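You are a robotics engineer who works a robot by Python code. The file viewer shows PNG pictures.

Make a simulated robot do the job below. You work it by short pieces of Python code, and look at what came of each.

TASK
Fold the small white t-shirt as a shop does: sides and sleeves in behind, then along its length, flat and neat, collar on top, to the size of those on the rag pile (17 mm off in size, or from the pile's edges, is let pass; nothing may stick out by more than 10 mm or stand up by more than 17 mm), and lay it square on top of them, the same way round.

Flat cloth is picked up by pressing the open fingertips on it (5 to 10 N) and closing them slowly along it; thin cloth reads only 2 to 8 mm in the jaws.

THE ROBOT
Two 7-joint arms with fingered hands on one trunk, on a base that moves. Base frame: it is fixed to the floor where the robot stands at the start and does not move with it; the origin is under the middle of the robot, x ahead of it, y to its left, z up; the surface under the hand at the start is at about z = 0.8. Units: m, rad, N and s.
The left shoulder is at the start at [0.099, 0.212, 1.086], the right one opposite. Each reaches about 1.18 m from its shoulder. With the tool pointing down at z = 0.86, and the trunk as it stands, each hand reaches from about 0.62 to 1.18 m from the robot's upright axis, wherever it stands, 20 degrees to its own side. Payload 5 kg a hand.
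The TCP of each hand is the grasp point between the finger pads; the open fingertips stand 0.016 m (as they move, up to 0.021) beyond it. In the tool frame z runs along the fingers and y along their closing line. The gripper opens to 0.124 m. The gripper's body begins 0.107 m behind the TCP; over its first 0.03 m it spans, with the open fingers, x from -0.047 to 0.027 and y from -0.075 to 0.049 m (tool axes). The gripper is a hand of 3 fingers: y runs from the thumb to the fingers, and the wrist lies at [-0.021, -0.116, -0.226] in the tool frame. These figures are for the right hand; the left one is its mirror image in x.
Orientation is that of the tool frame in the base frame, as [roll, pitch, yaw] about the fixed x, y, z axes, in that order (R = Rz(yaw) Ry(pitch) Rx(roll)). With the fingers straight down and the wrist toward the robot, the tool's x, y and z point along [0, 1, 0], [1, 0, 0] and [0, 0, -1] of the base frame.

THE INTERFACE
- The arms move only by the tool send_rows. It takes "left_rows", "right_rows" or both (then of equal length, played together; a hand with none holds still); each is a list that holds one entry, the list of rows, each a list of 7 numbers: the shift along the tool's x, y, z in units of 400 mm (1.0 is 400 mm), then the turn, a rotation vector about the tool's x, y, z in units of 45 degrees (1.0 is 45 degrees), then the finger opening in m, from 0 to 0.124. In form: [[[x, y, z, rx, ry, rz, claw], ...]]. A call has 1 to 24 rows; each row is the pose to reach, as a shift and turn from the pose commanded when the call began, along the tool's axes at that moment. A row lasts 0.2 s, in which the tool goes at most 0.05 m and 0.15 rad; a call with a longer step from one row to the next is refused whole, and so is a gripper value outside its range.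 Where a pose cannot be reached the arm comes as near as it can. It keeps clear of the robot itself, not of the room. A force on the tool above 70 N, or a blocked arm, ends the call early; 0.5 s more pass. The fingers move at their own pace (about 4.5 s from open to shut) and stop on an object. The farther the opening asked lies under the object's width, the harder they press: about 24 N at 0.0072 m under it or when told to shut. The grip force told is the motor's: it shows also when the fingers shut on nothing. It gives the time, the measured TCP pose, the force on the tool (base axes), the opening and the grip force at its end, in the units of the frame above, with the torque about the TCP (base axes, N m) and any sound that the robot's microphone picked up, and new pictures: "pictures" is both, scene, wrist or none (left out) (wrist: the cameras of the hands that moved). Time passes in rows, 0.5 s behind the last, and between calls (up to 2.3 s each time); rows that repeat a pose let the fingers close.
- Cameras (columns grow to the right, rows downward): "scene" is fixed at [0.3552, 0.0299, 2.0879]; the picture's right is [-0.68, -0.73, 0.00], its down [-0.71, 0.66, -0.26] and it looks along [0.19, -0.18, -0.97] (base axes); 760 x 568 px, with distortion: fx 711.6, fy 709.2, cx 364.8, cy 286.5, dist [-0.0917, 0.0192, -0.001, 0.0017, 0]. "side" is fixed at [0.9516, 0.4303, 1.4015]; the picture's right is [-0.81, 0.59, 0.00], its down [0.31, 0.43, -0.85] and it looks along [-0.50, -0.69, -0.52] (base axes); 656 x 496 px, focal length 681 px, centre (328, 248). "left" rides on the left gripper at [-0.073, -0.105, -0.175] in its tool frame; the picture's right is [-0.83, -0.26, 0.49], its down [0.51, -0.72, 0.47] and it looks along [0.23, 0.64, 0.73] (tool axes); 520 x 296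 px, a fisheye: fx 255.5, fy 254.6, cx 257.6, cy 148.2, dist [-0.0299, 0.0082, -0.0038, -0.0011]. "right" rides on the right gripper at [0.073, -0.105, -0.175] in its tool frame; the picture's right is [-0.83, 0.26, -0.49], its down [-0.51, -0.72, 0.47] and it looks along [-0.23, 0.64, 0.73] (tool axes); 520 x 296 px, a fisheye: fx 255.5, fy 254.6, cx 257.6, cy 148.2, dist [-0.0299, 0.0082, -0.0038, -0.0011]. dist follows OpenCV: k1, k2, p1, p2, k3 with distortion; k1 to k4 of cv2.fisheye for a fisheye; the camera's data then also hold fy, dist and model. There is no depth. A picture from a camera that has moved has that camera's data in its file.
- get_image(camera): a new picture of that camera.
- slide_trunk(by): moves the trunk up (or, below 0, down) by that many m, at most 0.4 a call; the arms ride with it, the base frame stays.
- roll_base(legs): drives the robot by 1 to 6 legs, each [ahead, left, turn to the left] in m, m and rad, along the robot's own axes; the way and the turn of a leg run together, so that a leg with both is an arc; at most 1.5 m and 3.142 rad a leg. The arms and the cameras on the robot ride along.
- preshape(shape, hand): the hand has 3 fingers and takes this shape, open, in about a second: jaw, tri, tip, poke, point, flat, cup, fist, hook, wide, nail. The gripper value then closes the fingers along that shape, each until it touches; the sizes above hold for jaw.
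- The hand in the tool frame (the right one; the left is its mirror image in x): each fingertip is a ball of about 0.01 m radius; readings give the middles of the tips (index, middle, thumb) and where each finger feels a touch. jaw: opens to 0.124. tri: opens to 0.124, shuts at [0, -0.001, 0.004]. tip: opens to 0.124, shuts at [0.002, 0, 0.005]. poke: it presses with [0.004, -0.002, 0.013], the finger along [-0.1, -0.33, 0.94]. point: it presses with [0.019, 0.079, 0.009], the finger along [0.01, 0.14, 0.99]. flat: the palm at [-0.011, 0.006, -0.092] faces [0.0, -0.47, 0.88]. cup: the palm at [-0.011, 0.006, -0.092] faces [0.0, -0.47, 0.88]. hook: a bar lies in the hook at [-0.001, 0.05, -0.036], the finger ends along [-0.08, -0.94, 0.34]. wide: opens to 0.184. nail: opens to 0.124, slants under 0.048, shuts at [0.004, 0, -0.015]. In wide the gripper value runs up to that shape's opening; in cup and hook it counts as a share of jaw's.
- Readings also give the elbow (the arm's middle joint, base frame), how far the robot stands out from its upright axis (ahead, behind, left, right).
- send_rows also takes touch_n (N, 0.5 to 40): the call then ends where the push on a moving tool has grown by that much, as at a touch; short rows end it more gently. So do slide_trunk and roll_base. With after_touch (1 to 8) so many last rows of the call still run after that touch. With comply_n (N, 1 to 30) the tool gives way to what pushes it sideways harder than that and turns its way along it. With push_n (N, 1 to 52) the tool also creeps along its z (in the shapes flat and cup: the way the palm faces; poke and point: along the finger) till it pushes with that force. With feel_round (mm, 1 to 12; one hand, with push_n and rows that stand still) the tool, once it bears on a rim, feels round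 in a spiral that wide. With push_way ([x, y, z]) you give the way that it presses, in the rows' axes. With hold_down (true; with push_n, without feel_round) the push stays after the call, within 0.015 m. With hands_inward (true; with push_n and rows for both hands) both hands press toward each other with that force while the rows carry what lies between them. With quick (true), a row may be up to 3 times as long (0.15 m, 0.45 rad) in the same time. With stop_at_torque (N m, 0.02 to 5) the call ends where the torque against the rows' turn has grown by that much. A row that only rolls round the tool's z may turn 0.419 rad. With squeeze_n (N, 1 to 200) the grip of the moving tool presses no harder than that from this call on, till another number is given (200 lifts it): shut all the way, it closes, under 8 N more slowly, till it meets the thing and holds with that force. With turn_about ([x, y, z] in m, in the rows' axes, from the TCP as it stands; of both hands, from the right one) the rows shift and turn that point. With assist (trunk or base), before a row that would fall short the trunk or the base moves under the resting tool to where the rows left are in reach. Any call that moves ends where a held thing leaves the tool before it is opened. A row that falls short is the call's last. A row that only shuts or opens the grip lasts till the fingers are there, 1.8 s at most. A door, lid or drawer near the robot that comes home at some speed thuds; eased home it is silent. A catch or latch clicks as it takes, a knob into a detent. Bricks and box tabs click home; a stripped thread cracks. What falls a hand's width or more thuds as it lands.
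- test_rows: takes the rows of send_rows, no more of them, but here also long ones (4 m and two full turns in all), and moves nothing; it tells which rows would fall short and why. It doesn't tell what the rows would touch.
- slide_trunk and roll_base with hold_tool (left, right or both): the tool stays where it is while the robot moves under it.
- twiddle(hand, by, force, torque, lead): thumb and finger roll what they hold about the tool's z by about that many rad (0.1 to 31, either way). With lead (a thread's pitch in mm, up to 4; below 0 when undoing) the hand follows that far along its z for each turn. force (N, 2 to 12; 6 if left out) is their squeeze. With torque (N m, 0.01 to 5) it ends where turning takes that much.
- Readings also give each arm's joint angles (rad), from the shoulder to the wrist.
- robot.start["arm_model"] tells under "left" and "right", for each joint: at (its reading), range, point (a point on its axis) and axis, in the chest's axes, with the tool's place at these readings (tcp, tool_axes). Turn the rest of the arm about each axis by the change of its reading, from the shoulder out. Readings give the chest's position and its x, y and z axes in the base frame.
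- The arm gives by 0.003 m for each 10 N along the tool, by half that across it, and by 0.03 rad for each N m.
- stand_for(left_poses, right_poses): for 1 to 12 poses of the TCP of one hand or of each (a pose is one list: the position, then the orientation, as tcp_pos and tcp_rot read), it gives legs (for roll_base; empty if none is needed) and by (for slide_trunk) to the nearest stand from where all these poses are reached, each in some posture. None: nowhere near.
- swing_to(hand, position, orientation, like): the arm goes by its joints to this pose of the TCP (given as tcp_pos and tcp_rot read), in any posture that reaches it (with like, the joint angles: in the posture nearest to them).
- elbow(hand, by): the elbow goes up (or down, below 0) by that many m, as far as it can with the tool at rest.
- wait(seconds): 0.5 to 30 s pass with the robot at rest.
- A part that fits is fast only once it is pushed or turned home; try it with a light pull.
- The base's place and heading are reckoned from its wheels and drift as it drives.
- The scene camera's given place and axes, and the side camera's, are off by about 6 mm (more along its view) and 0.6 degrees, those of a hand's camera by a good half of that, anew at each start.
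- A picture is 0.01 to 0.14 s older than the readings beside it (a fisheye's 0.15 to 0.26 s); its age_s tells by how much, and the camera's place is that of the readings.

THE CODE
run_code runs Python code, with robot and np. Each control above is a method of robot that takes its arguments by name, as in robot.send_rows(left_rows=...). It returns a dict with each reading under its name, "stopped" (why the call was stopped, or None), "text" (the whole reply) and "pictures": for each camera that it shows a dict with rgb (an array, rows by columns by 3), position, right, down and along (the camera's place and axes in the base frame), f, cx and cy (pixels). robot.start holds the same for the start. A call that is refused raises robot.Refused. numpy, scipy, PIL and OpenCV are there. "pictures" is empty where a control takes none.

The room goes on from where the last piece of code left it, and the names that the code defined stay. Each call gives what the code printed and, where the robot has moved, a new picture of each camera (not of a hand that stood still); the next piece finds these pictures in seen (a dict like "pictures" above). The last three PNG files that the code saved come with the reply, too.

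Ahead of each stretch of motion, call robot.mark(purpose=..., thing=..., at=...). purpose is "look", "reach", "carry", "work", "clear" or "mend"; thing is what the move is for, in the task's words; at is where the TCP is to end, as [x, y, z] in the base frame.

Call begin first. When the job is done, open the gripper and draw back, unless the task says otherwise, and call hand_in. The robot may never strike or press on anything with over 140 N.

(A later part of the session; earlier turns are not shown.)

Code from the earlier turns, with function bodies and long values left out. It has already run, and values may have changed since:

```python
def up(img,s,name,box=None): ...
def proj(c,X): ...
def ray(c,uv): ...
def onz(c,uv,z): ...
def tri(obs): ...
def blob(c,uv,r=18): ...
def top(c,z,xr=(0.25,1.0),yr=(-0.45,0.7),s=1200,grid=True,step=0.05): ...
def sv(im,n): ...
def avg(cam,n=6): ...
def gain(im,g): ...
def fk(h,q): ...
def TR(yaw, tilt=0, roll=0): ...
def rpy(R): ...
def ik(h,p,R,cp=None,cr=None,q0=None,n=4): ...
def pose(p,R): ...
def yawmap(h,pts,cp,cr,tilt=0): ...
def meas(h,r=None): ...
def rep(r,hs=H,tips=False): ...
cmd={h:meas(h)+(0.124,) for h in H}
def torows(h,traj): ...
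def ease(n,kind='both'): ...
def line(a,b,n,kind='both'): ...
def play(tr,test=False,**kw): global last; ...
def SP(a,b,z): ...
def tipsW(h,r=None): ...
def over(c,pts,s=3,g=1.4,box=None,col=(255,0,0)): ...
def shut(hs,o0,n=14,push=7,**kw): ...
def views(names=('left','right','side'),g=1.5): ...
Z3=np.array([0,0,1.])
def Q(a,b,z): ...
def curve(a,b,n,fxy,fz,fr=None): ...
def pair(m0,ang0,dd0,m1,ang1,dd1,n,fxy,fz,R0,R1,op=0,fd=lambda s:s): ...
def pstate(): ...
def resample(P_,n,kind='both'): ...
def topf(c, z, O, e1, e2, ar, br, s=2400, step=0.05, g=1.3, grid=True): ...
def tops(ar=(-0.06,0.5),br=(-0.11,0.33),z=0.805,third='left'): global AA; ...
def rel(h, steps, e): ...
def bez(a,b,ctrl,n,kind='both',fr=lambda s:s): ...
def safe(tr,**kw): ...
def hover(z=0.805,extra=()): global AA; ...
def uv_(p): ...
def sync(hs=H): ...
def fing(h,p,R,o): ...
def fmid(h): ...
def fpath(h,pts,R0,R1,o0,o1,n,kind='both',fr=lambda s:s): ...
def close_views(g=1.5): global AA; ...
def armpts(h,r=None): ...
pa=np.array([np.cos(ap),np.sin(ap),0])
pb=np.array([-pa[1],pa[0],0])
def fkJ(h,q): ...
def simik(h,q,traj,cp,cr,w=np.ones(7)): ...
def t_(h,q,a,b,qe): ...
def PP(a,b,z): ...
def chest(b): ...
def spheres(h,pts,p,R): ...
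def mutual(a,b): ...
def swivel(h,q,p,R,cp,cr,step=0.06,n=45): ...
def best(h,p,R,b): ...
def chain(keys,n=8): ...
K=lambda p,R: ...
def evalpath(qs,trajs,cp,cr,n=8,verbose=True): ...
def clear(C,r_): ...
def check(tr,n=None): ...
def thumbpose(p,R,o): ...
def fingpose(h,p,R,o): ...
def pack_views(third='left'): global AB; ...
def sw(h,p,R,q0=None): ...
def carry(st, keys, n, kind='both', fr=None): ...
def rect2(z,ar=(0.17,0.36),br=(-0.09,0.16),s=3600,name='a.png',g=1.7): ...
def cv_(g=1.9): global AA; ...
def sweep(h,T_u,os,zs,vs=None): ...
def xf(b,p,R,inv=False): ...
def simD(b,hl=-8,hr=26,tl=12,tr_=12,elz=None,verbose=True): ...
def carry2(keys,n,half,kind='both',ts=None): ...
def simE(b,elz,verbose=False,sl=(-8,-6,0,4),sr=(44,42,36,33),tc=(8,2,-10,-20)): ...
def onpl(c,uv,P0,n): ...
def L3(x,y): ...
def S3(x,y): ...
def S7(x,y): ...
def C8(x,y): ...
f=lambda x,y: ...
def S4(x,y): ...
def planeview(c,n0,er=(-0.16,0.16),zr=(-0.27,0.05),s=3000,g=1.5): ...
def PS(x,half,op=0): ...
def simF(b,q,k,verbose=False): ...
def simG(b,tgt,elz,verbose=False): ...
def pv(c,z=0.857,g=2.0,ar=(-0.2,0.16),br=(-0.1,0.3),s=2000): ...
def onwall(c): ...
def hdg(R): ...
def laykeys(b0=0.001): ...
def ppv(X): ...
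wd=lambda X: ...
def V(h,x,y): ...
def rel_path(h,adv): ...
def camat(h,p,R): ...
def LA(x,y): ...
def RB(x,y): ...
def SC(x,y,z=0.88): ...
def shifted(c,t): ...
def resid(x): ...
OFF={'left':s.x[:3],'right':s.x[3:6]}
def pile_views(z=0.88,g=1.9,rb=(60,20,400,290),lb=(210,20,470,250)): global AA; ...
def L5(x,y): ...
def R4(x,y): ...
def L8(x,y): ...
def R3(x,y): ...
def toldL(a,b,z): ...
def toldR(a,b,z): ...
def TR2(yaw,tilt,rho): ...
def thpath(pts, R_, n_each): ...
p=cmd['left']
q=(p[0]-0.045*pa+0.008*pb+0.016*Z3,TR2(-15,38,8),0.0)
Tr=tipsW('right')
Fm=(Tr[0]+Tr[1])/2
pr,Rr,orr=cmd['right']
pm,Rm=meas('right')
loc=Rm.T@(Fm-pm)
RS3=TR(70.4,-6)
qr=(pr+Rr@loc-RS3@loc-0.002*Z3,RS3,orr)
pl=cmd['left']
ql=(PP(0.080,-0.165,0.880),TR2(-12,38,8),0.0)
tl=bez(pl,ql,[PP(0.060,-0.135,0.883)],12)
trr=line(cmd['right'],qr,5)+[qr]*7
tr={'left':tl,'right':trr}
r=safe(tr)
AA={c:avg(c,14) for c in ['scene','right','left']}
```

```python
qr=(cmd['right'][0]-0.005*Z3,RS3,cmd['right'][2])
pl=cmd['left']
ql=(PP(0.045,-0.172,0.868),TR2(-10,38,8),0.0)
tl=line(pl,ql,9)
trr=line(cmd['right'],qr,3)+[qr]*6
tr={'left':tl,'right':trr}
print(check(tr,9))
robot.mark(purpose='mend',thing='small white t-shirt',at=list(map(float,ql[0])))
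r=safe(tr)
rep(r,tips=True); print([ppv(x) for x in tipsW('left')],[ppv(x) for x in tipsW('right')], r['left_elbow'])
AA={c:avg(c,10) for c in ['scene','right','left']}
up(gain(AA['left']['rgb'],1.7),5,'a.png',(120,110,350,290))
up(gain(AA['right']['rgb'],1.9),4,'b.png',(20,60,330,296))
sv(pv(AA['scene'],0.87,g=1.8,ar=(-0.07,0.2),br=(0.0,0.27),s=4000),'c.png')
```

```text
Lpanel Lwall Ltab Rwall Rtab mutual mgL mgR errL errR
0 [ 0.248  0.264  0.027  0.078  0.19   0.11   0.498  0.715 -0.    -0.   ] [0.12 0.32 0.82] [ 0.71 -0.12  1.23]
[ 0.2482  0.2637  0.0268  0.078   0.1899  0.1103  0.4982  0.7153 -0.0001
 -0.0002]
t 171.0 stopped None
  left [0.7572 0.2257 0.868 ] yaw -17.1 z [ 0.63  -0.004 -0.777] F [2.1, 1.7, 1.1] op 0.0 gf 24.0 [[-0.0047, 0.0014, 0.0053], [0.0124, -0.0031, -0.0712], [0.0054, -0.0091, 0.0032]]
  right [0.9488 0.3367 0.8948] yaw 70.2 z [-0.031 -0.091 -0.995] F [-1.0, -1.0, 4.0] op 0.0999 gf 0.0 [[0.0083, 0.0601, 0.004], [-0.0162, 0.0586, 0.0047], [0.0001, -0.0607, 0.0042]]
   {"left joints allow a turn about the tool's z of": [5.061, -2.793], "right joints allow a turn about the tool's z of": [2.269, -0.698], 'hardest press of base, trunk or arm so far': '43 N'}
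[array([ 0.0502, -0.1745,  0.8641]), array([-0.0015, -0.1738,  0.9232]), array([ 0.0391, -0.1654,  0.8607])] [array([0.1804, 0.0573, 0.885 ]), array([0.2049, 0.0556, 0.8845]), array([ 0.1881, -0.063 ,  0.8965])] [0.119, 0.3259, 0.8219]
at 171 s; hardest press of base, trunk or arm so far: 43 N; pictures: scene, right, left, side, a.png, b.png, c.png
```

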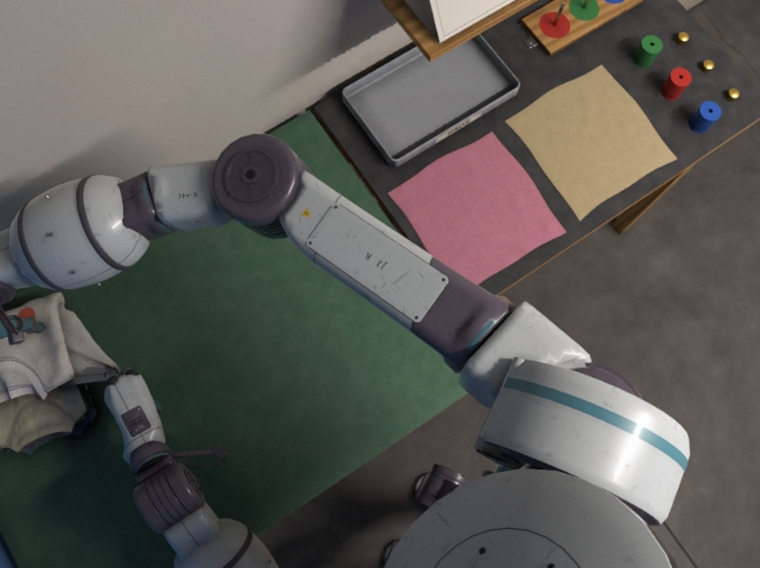

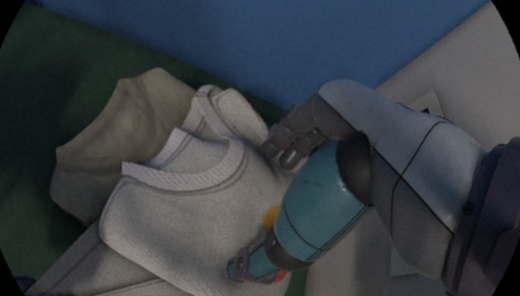

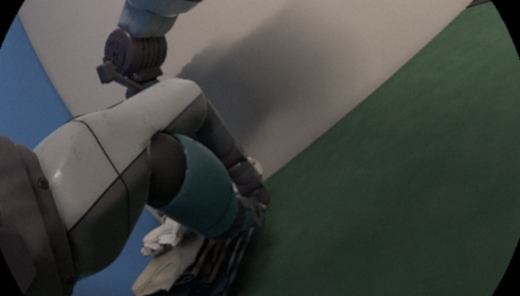

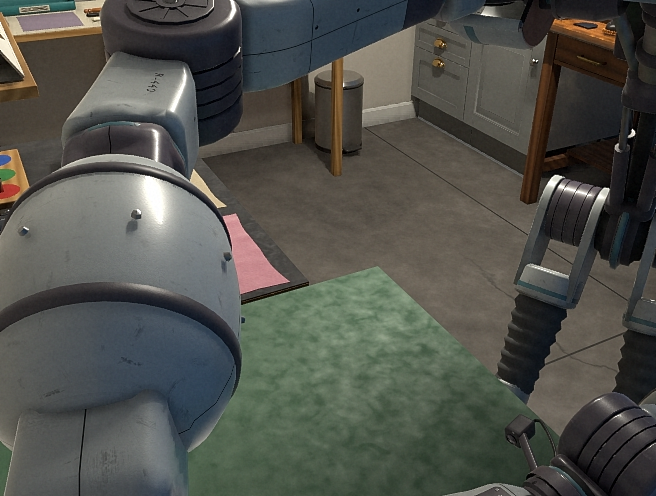

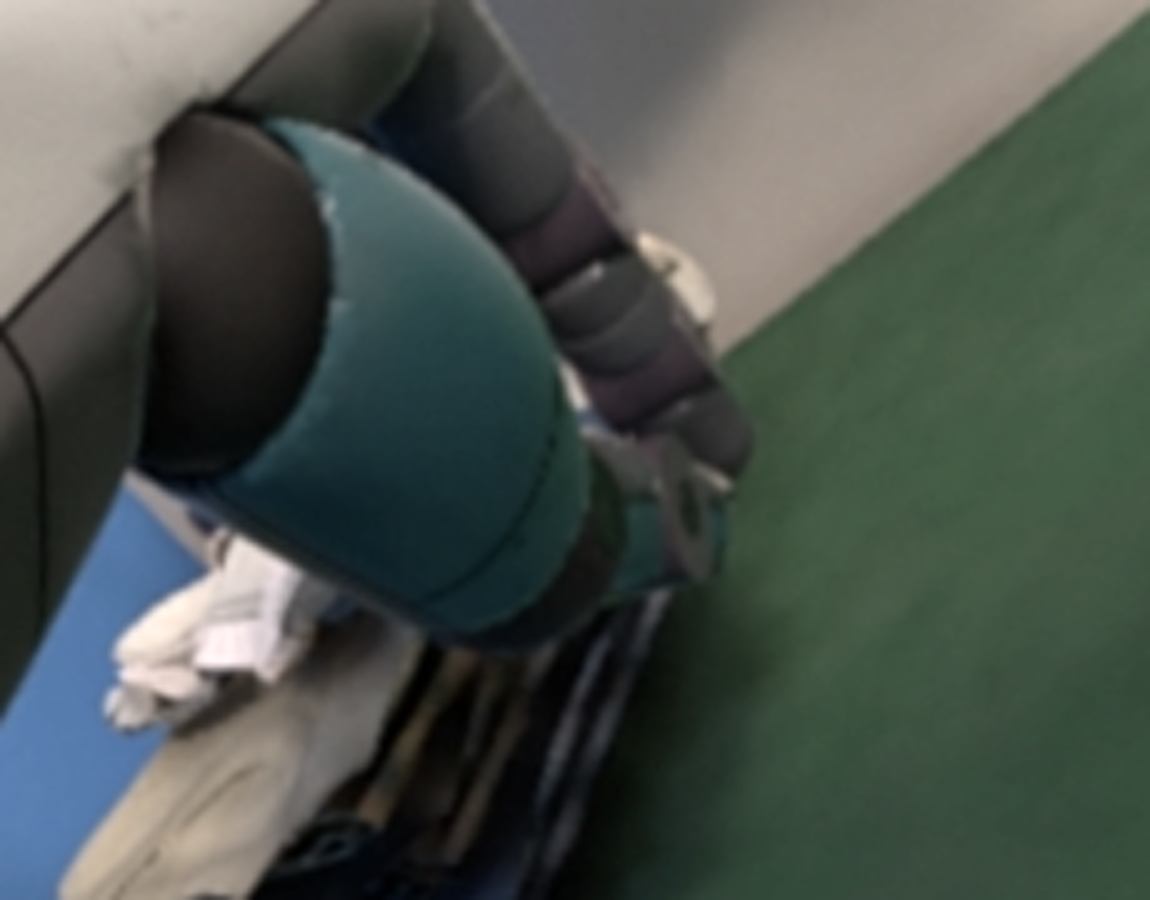

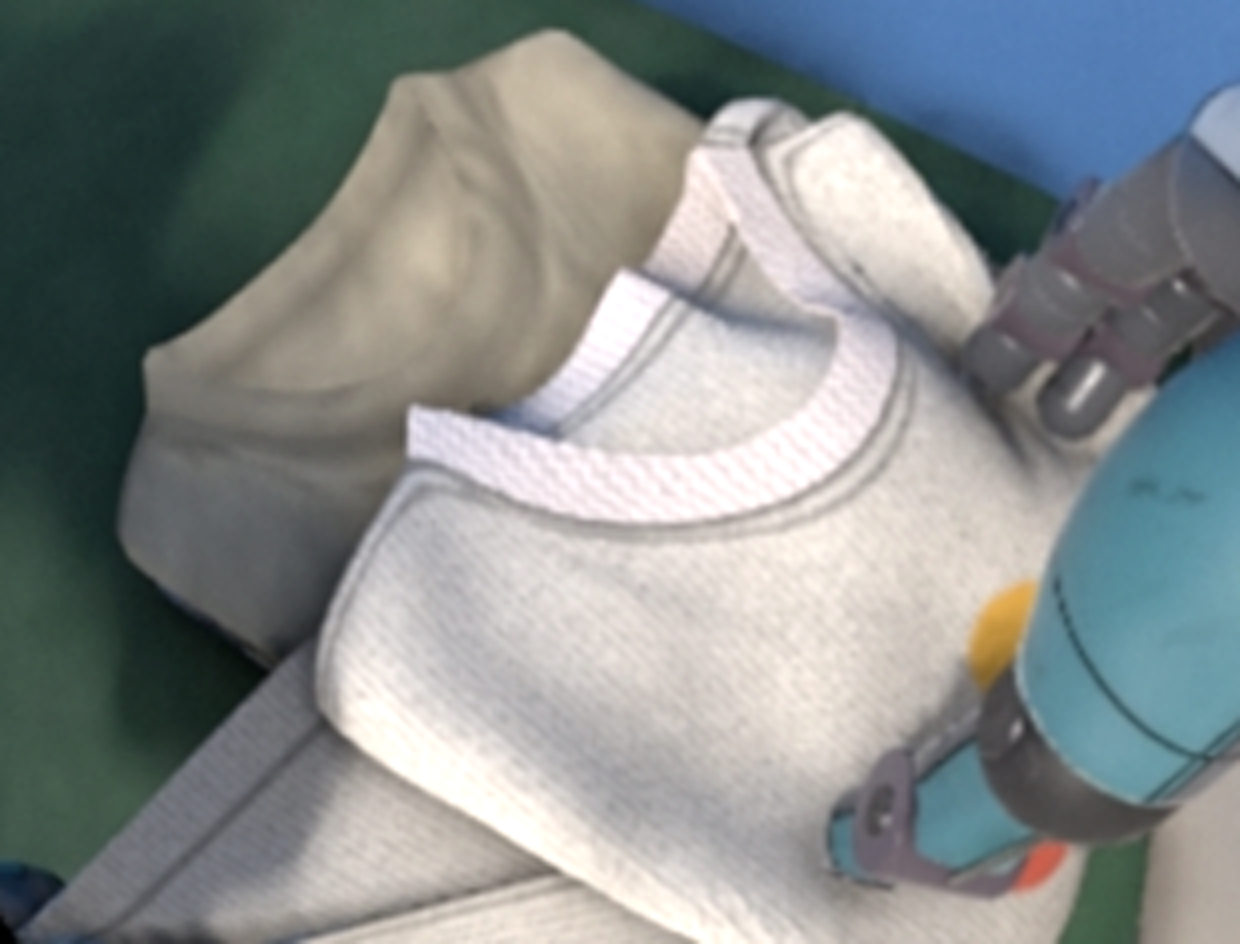

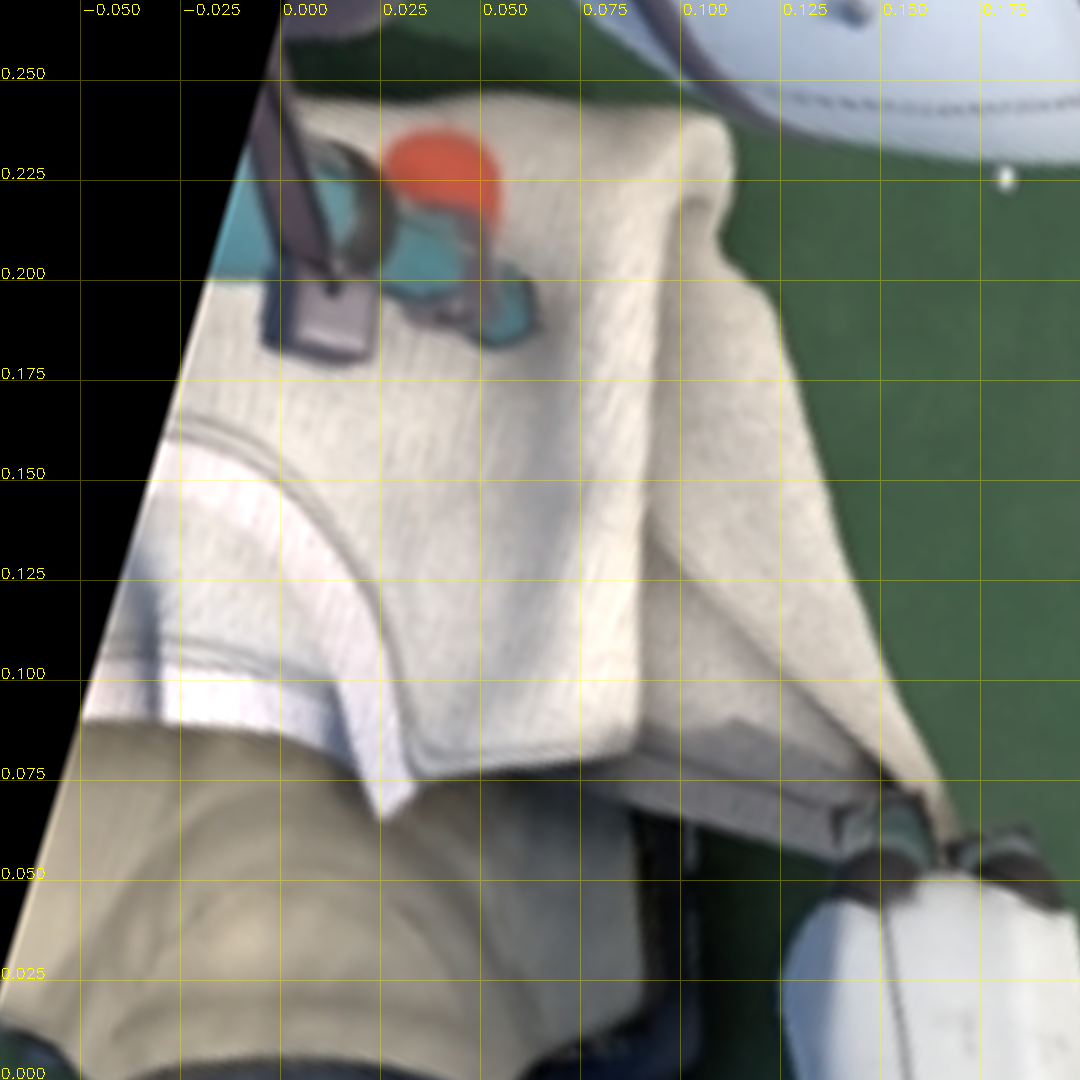

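```python
pl=cmd['left']
ql=(PP(0.030,-0.004,0.883),TR2(-8,38,4),0.0)
tl=bez(pl,ql,[PP(0.032,-0.135,0.886),PP(0.030,-0.07,0.885)],18)
tr={'left':tl}
print(check(tr,6))
robot.mark(purpose='mend',thing='small white t-shirt',at=list(map(float,ql[0])))
r=safe(tr)
rep(r,tips=True); print([ppv(x) for x in tipsW('left')],[ppv(x) for x in tipsW('right')], r['left_elbow'])
AA={c:avg(c,10) for c in ['scene','right','left']}
up(gain(AA['left']['rgb'],1.7),5,'a.png',(150,90,400,290))
up(gain(AA['right']['rgb'],1.9),4,'b.png',(20,60,330,296))
sv(pv(AA['scene'],0.87,g=1.8,ar=(-0.07,0.2),br=(0.0,0.27),s=4000),'c.png')
```

```text
Lpanel Lwall Ltab Rwall Rtab mutual mgL mgR errL errR
0 [ 0.221  0.297  0.031  0.078  0.19   0.119  0.497  0.714 -0.    -0.   ] [0.12 0.35 0.83] [ 0.71 -0.12  1.23]
1 [ 0.157  0.291  0.041  0.078  0.19   0.109  0.517  0.714 -0.001 -0.   ] [0.13 0.4  0.85] [ 0.71 -0.12  1.23]
2 [ 0.106  0.282  0.05   0.078  0.19   0.112  0.608  0.714 -0.001 -0.   ] [0.15 0.44 0.87] [ 0.71 -0.12  1.23]
[ 0.106   0.2816  0.0308  0.0779  0.1899  0.1093  0.497   0.7142 -0.0006
 -0.0002]
t 175.1 stopped None
  left [0.8002 0.3883 0.8834] yaw -11.5 z [ 0.619 -0.035 -0.785] F [0.5, -0.5, 2.0] op 0.0 gf 11.0 [[-0.0062, 0.0026, 0.0048], [0.0136, -0.0018, -0.0712], [0.0056, -0.0093, 0.0047]]
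  right [0.949  0.3365 0.8946] yaw 70.1 z [-0.031 -0.092 -0.995] F [-0.2, -0.1, 2.6] op 0.0996 gf 0.0 [[0.0092, 0.0593, 0.0045], [-0.0163, 0.0591, 0.0048], [0.0002, -0.0605, 0.0041]]
   {'left_touch': [None, None, [0.0014, -0.015, 0.0163]], "left joints allow a turn about the tool's z of": [4.712, -3.142], 'hardest press of base, trunk or arm so far': '43 N'}
[array([ 0.0373, -0.0084,  0.8808]), array([-0.0152, -0.0028,  0.9391]), array([0.0256, 0.0018, 0.8744])] [array([0.1799, 0.0563, 0.8843]), array([0.2054, 0.0559, 0.8841]), array([ 0.1882, -0.0629,  0.8964])] [0.147, 0.45, 0.876]
at 175 s; hardest press of base, trunk or arm so far: 43 N; pictures: scene, left, side, a.png, b.png, c.png
```

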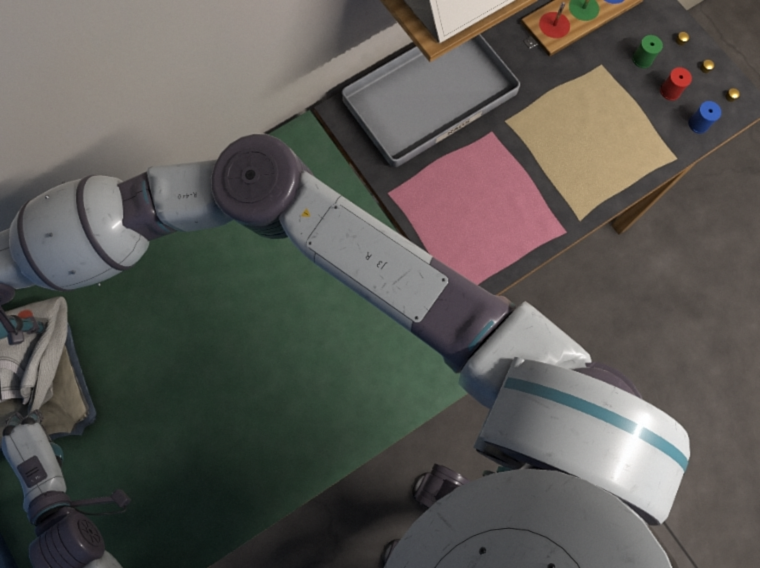

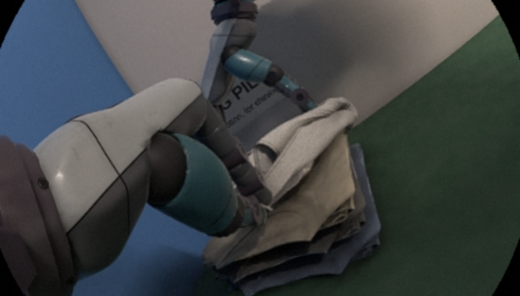

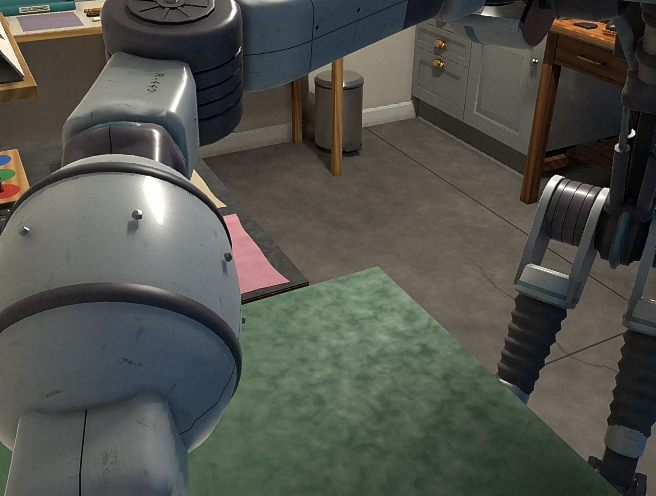

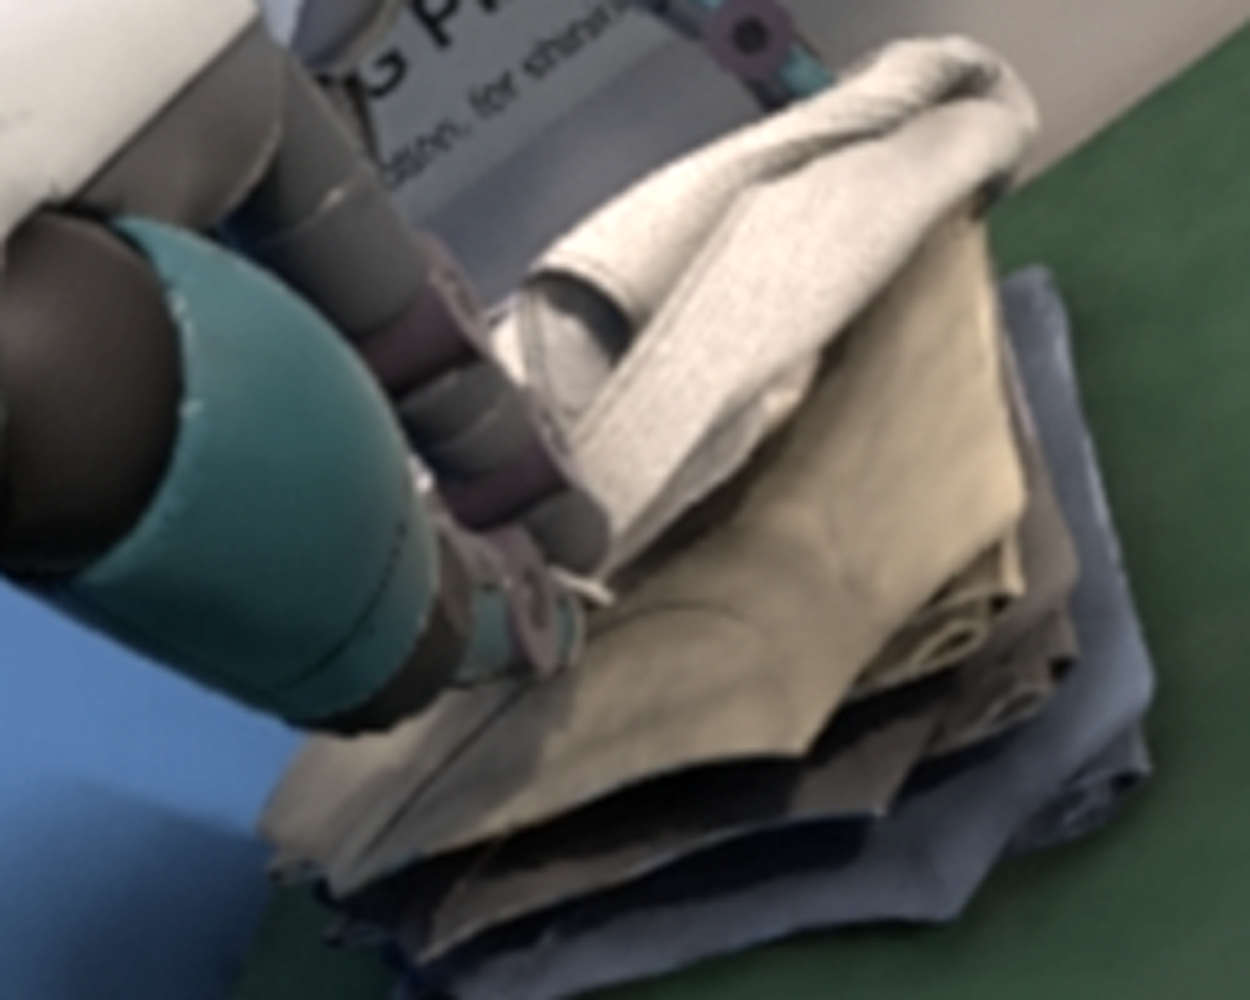

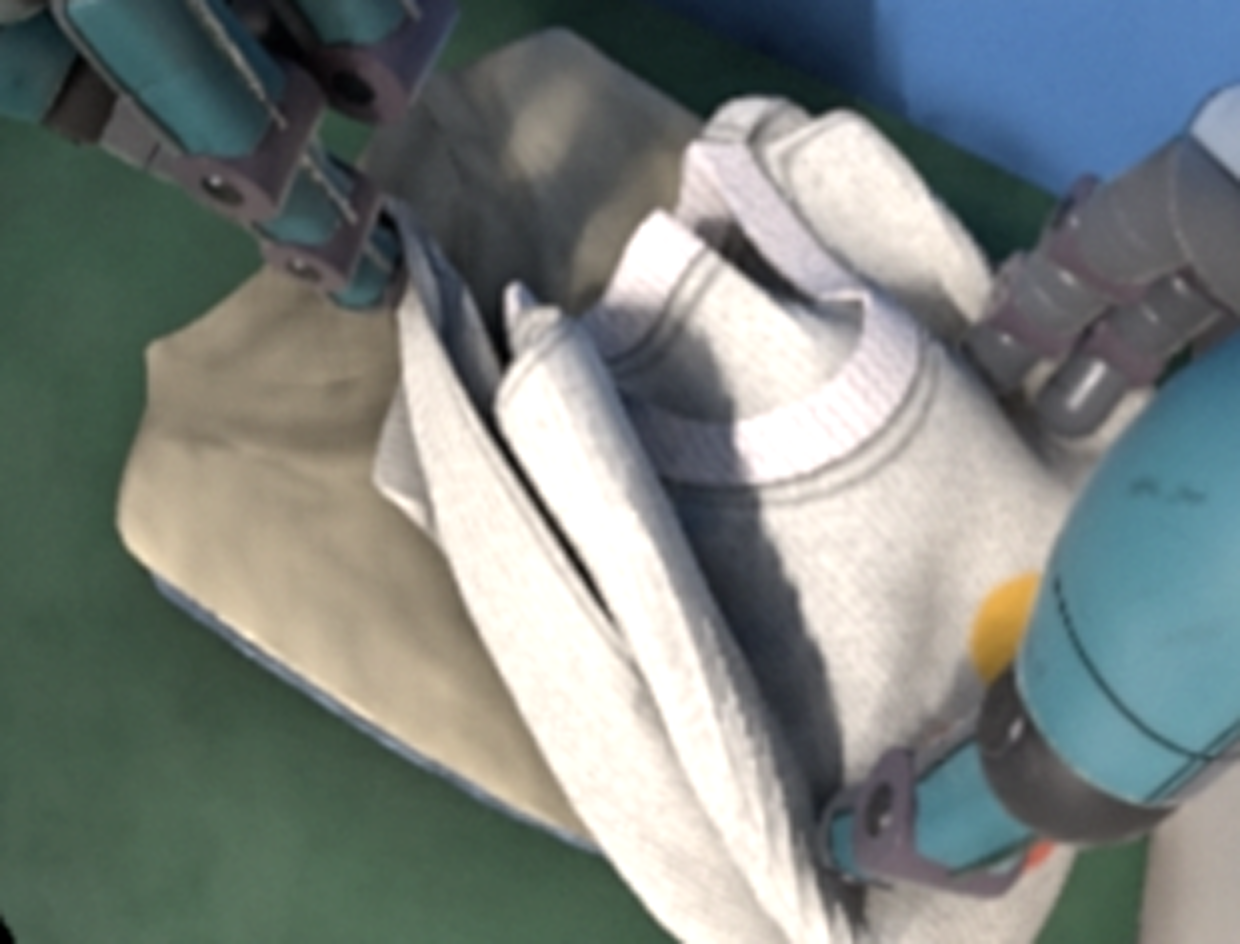

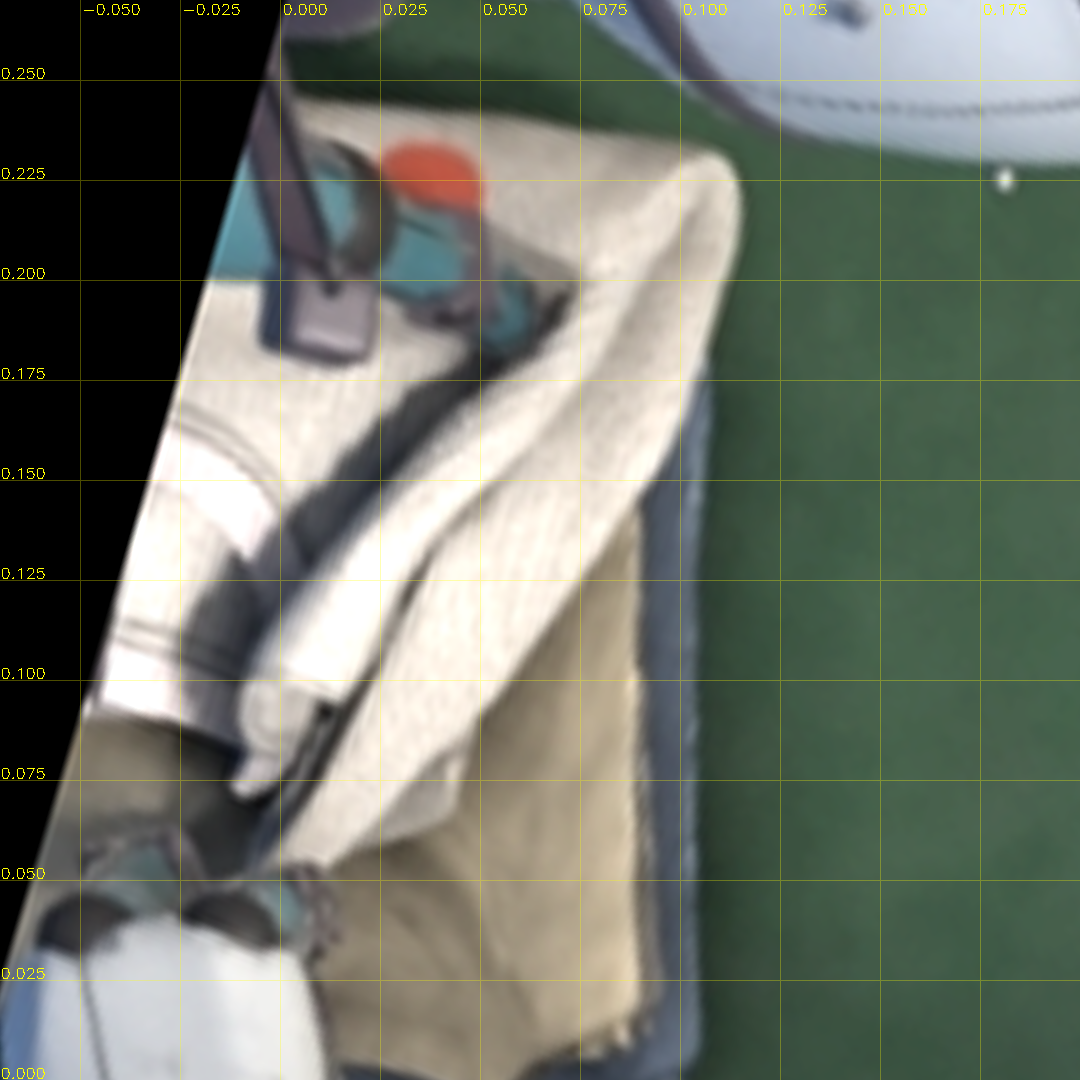

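```python
cS=AA['scene']; cL=shifted(AA['left'],OFF['left']); cR=shifted(AA['right'],OFF['right'])
def spx(a,b,z=0.87): return proj(cS,PP(a,b,z))[0]
for n,obs in [('collar tip R',[(cS,spx(0.0725,0.011)),(cR,(148.3,130.8))]),
              ('mouth low',[(cS,spx(0.095,-0.014)),(cR,(144,159.5)),(cL,(275.9,150.5))]),
              ('mouth top',[(cR,(158.3,137)),(cL,(255.5,143.9))]),
              ('hem crease',[(cS,spx(0.066,-0.042)),(cR,(113.3,179.5))]),
              ('neck ridge',[(cS,spx(0.0935,0.046)),(cR,(184.5,112))]),
              ('seam vanish',[(cS,spx(0.135,-0.04)),(cR,(173,216)),(cL,(299,127))])]:
    X,e=tri(obs); print(n,ppv(X),e)
up(gain(AA['left']['rgb'],1.5),8,'a.png',(230,85,370,220))
up(gain(AA['right']['rgb'],1.5),7,'b.png',(100,75,270,240))
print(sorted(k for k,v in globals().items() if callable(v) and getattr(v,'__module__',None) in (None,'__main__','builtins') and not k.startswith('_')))
```

```text
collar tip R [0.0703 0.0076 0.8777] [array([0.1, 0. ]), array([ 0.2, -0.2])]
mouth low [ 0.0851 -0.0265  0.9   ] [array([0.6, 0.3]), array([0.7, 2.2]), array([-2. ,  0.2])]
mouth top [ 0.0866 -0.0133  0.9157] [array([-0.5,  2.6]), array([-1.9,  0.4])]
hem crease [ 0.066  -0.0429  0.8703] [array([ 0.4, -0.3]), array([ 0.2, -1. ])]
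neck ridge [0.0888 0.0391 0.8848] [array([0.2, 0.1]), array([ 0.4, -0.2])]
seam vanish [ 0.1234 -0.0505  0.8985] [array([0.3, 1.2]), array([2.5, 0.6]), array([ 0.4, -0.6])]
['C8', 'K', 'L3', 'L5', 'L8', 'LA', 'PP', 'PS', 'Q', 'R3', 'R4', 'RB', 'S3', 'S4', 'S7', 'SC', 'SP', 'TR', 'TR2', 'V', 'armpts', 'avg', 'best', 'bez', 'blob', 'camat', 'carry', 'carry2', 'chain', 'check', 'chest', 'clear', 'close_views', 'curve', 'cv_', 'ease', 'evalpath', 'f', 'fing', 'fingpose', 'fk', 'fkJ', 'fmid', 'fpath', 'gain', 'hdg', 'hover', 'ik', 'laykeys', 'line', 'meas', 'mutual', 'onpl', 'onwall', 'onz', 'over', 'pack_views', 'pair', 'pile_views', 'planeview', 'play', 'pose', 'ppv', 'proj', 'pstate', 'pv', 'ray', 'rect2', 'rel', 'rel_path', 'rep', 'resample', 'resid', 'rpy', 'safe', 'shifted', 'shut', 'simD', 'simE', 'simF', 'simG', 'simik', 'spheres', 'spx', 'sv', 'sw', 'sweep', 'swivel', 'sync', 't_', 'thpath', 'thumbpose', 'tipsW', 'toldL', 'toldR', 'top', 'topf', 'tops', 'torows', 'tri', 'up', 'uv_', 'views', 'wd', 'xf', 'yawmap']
at 175 s; hardest press of base, trunk or arm so far: 43 N; pictures: a.png, b.png
```

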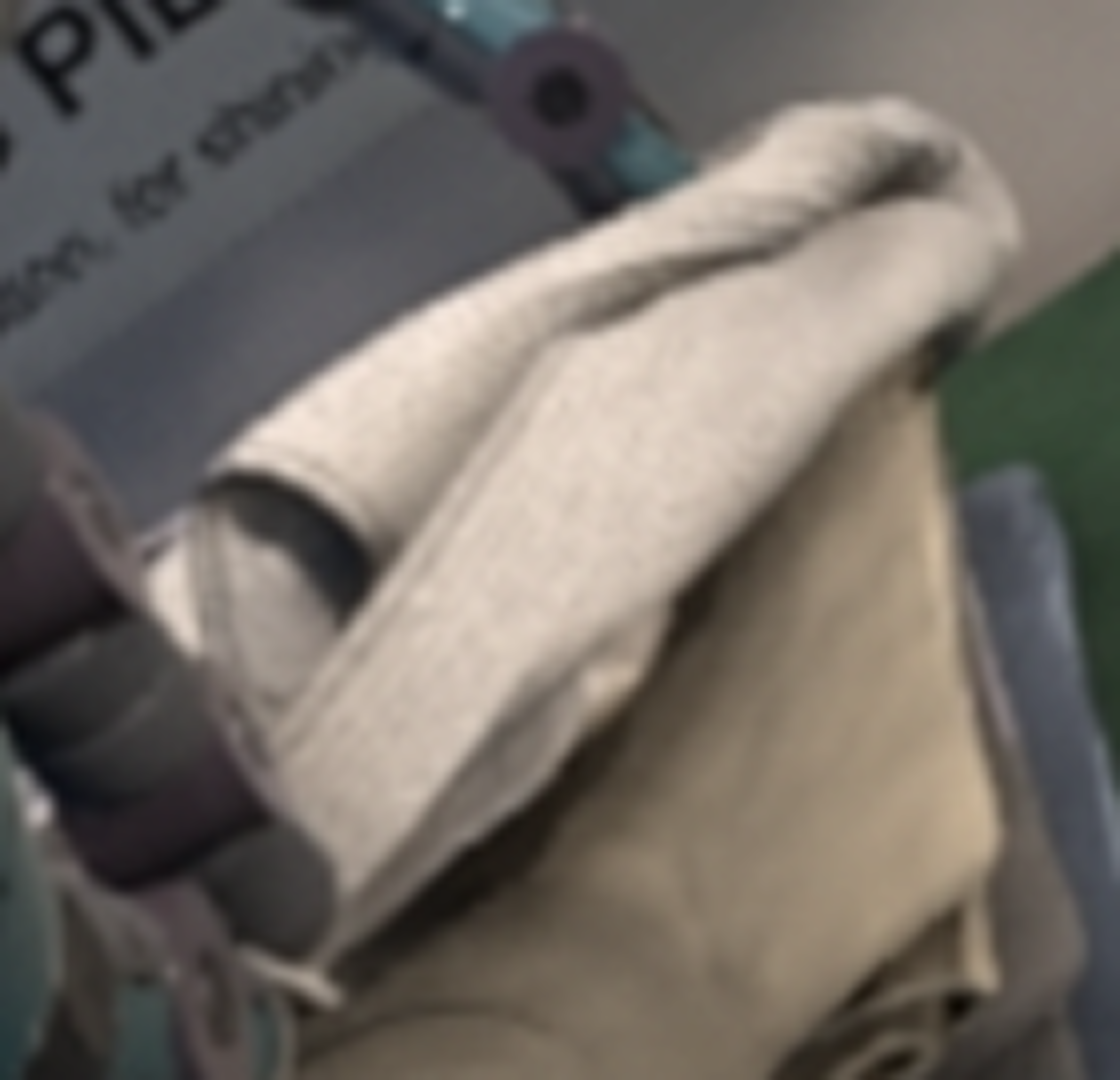

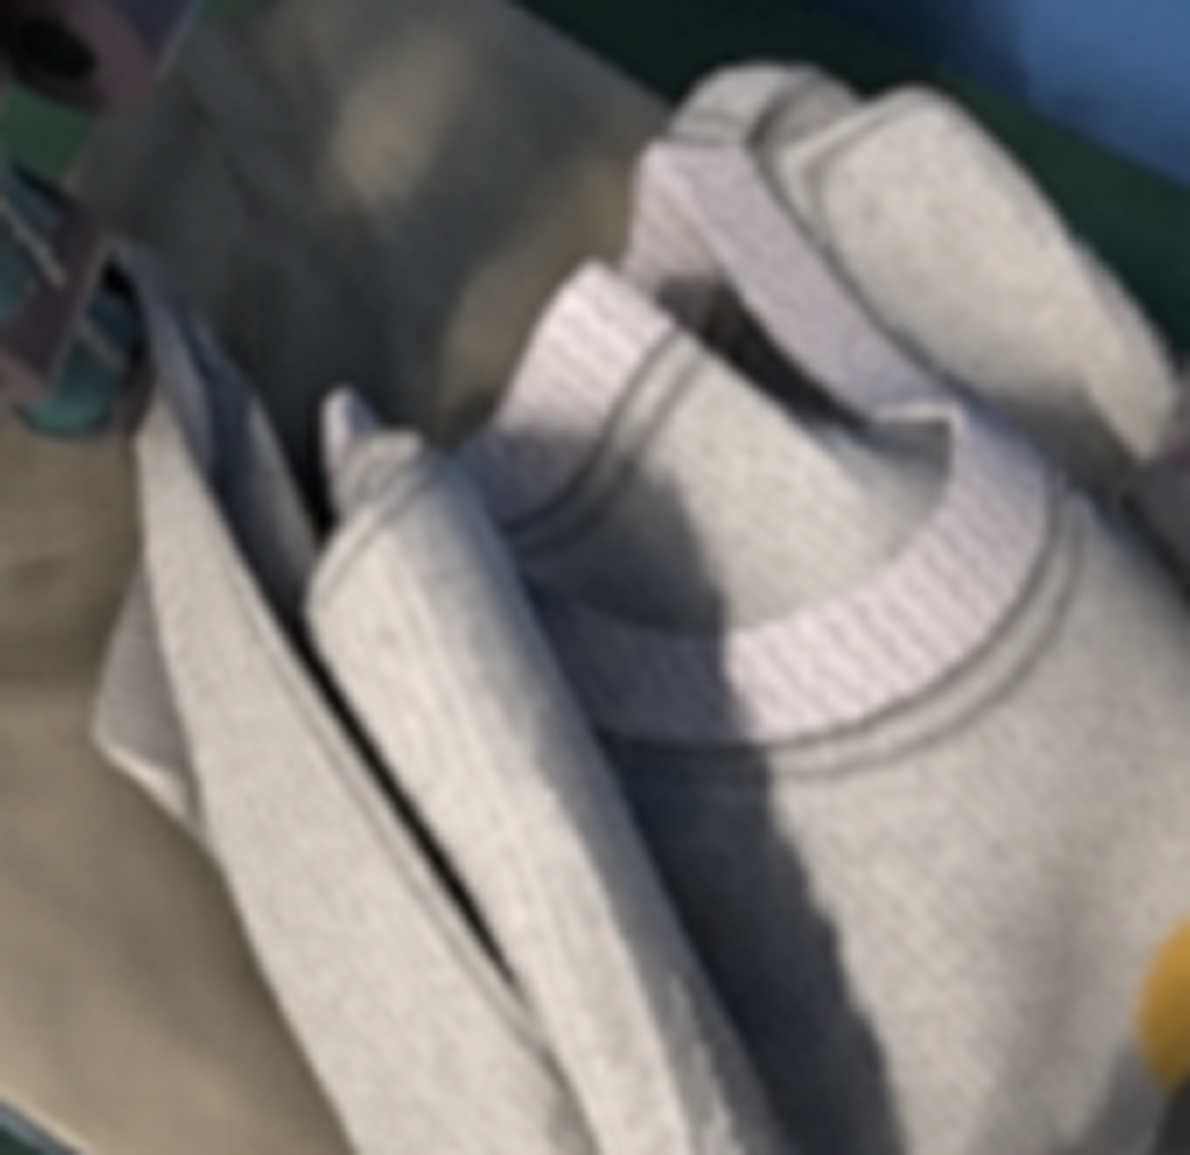

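```python
pl=cmd['left']
ql=(PP(0.050,-0.165,0.874),TR2(-10,38,8),0.0)
tl=bez(pl,ql,[PP(0.030,-0.07,0.886),PP(0.036,-0.135,0.882)],13)
tr={'left':tl}
print(check(tr,13))
robot.mark(purpose='mend',thing='small white t-shirt',at=list(map(float,ql[0])))
r=safe(tr)
rep(r,tips=True); print([ppv(x) for x in tipsW('left')],[ppv(x) for x in tipsW('right')], r['left_elbow'])
AA={c:avg(c,10) for c in ['scene','right','left']}
up(gain(AA['left']['rgb'],1.7),5,'a.png',(120,110,350,290))
up(gain(AA['right']['rgb'],1.9),4,'b.png',(20,60,330,296))
sv(pv(AA['scene'],0.87,g=1.8,ar=(-0.07,0.2),br=(0.0,0.27),s=4000),'c.png')
```

```text
Lpanel Lwall Ltab Rwall Rtab mutual mgL mgR errL errR
0 [ 0.112  0.283  0.031  0.078  0.19   0.108  0.507  0.714 -0.001 -0.   ] [0.13 0.33 0.82] [ 0.71 -0.12  1.23]
[ 0.1122  0.2832  0.0311  0.0779  0.1899  0.1085  0.5066  0.7138 -0.001
 -0.0002]
t 178.3 stopped None
  left [0.7637 0.2301 0.8741] yaw -16.8 z [ 0.632  0.001 -0.775] F [0.8, 1.4, 1.0] op 0.0 gf 10.7 [[-0.0062, 0.0026, 0.0048], [0.0136, -0.0018, -0.0712], [0.0056, -0.0076, 0.0026]]
  right [0.9487 0.3366 0.8951] yaw 70.2 z [-0.031 -0.092 -0.995] F [-0.7, -0.5, 3.4] op 0.1015 gf 0.0 [[0.0082, 0.0588, 0.0059], [-0.0154, 0.06, 0.0054], [-0.0002, -0.0612, 0.004]]
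   {"left joints allow a turn about the tool's z of": [5.061, -2.793], 'hardest press of base, trunk or arm so far': '43 N'}
[array([ 0.0557, -0.1697,  0.8711]), array([ 0.0038, -0.1667,  0.9301]), array([ 0.0445, -0.159 ,  0.8682])] [array([0.1804, 0.0556, 0.8835]), array([0.204 , 0.0568, 0.8839]), array([ 0.1884, -0.0636,  0.8971])] [0.1269, 0.3331, 0.825]
at 178 s; hardest press of base, trunk or arm so far: 43 N; pictures: scene, right, left, side, a.png, b.png, c.png
```

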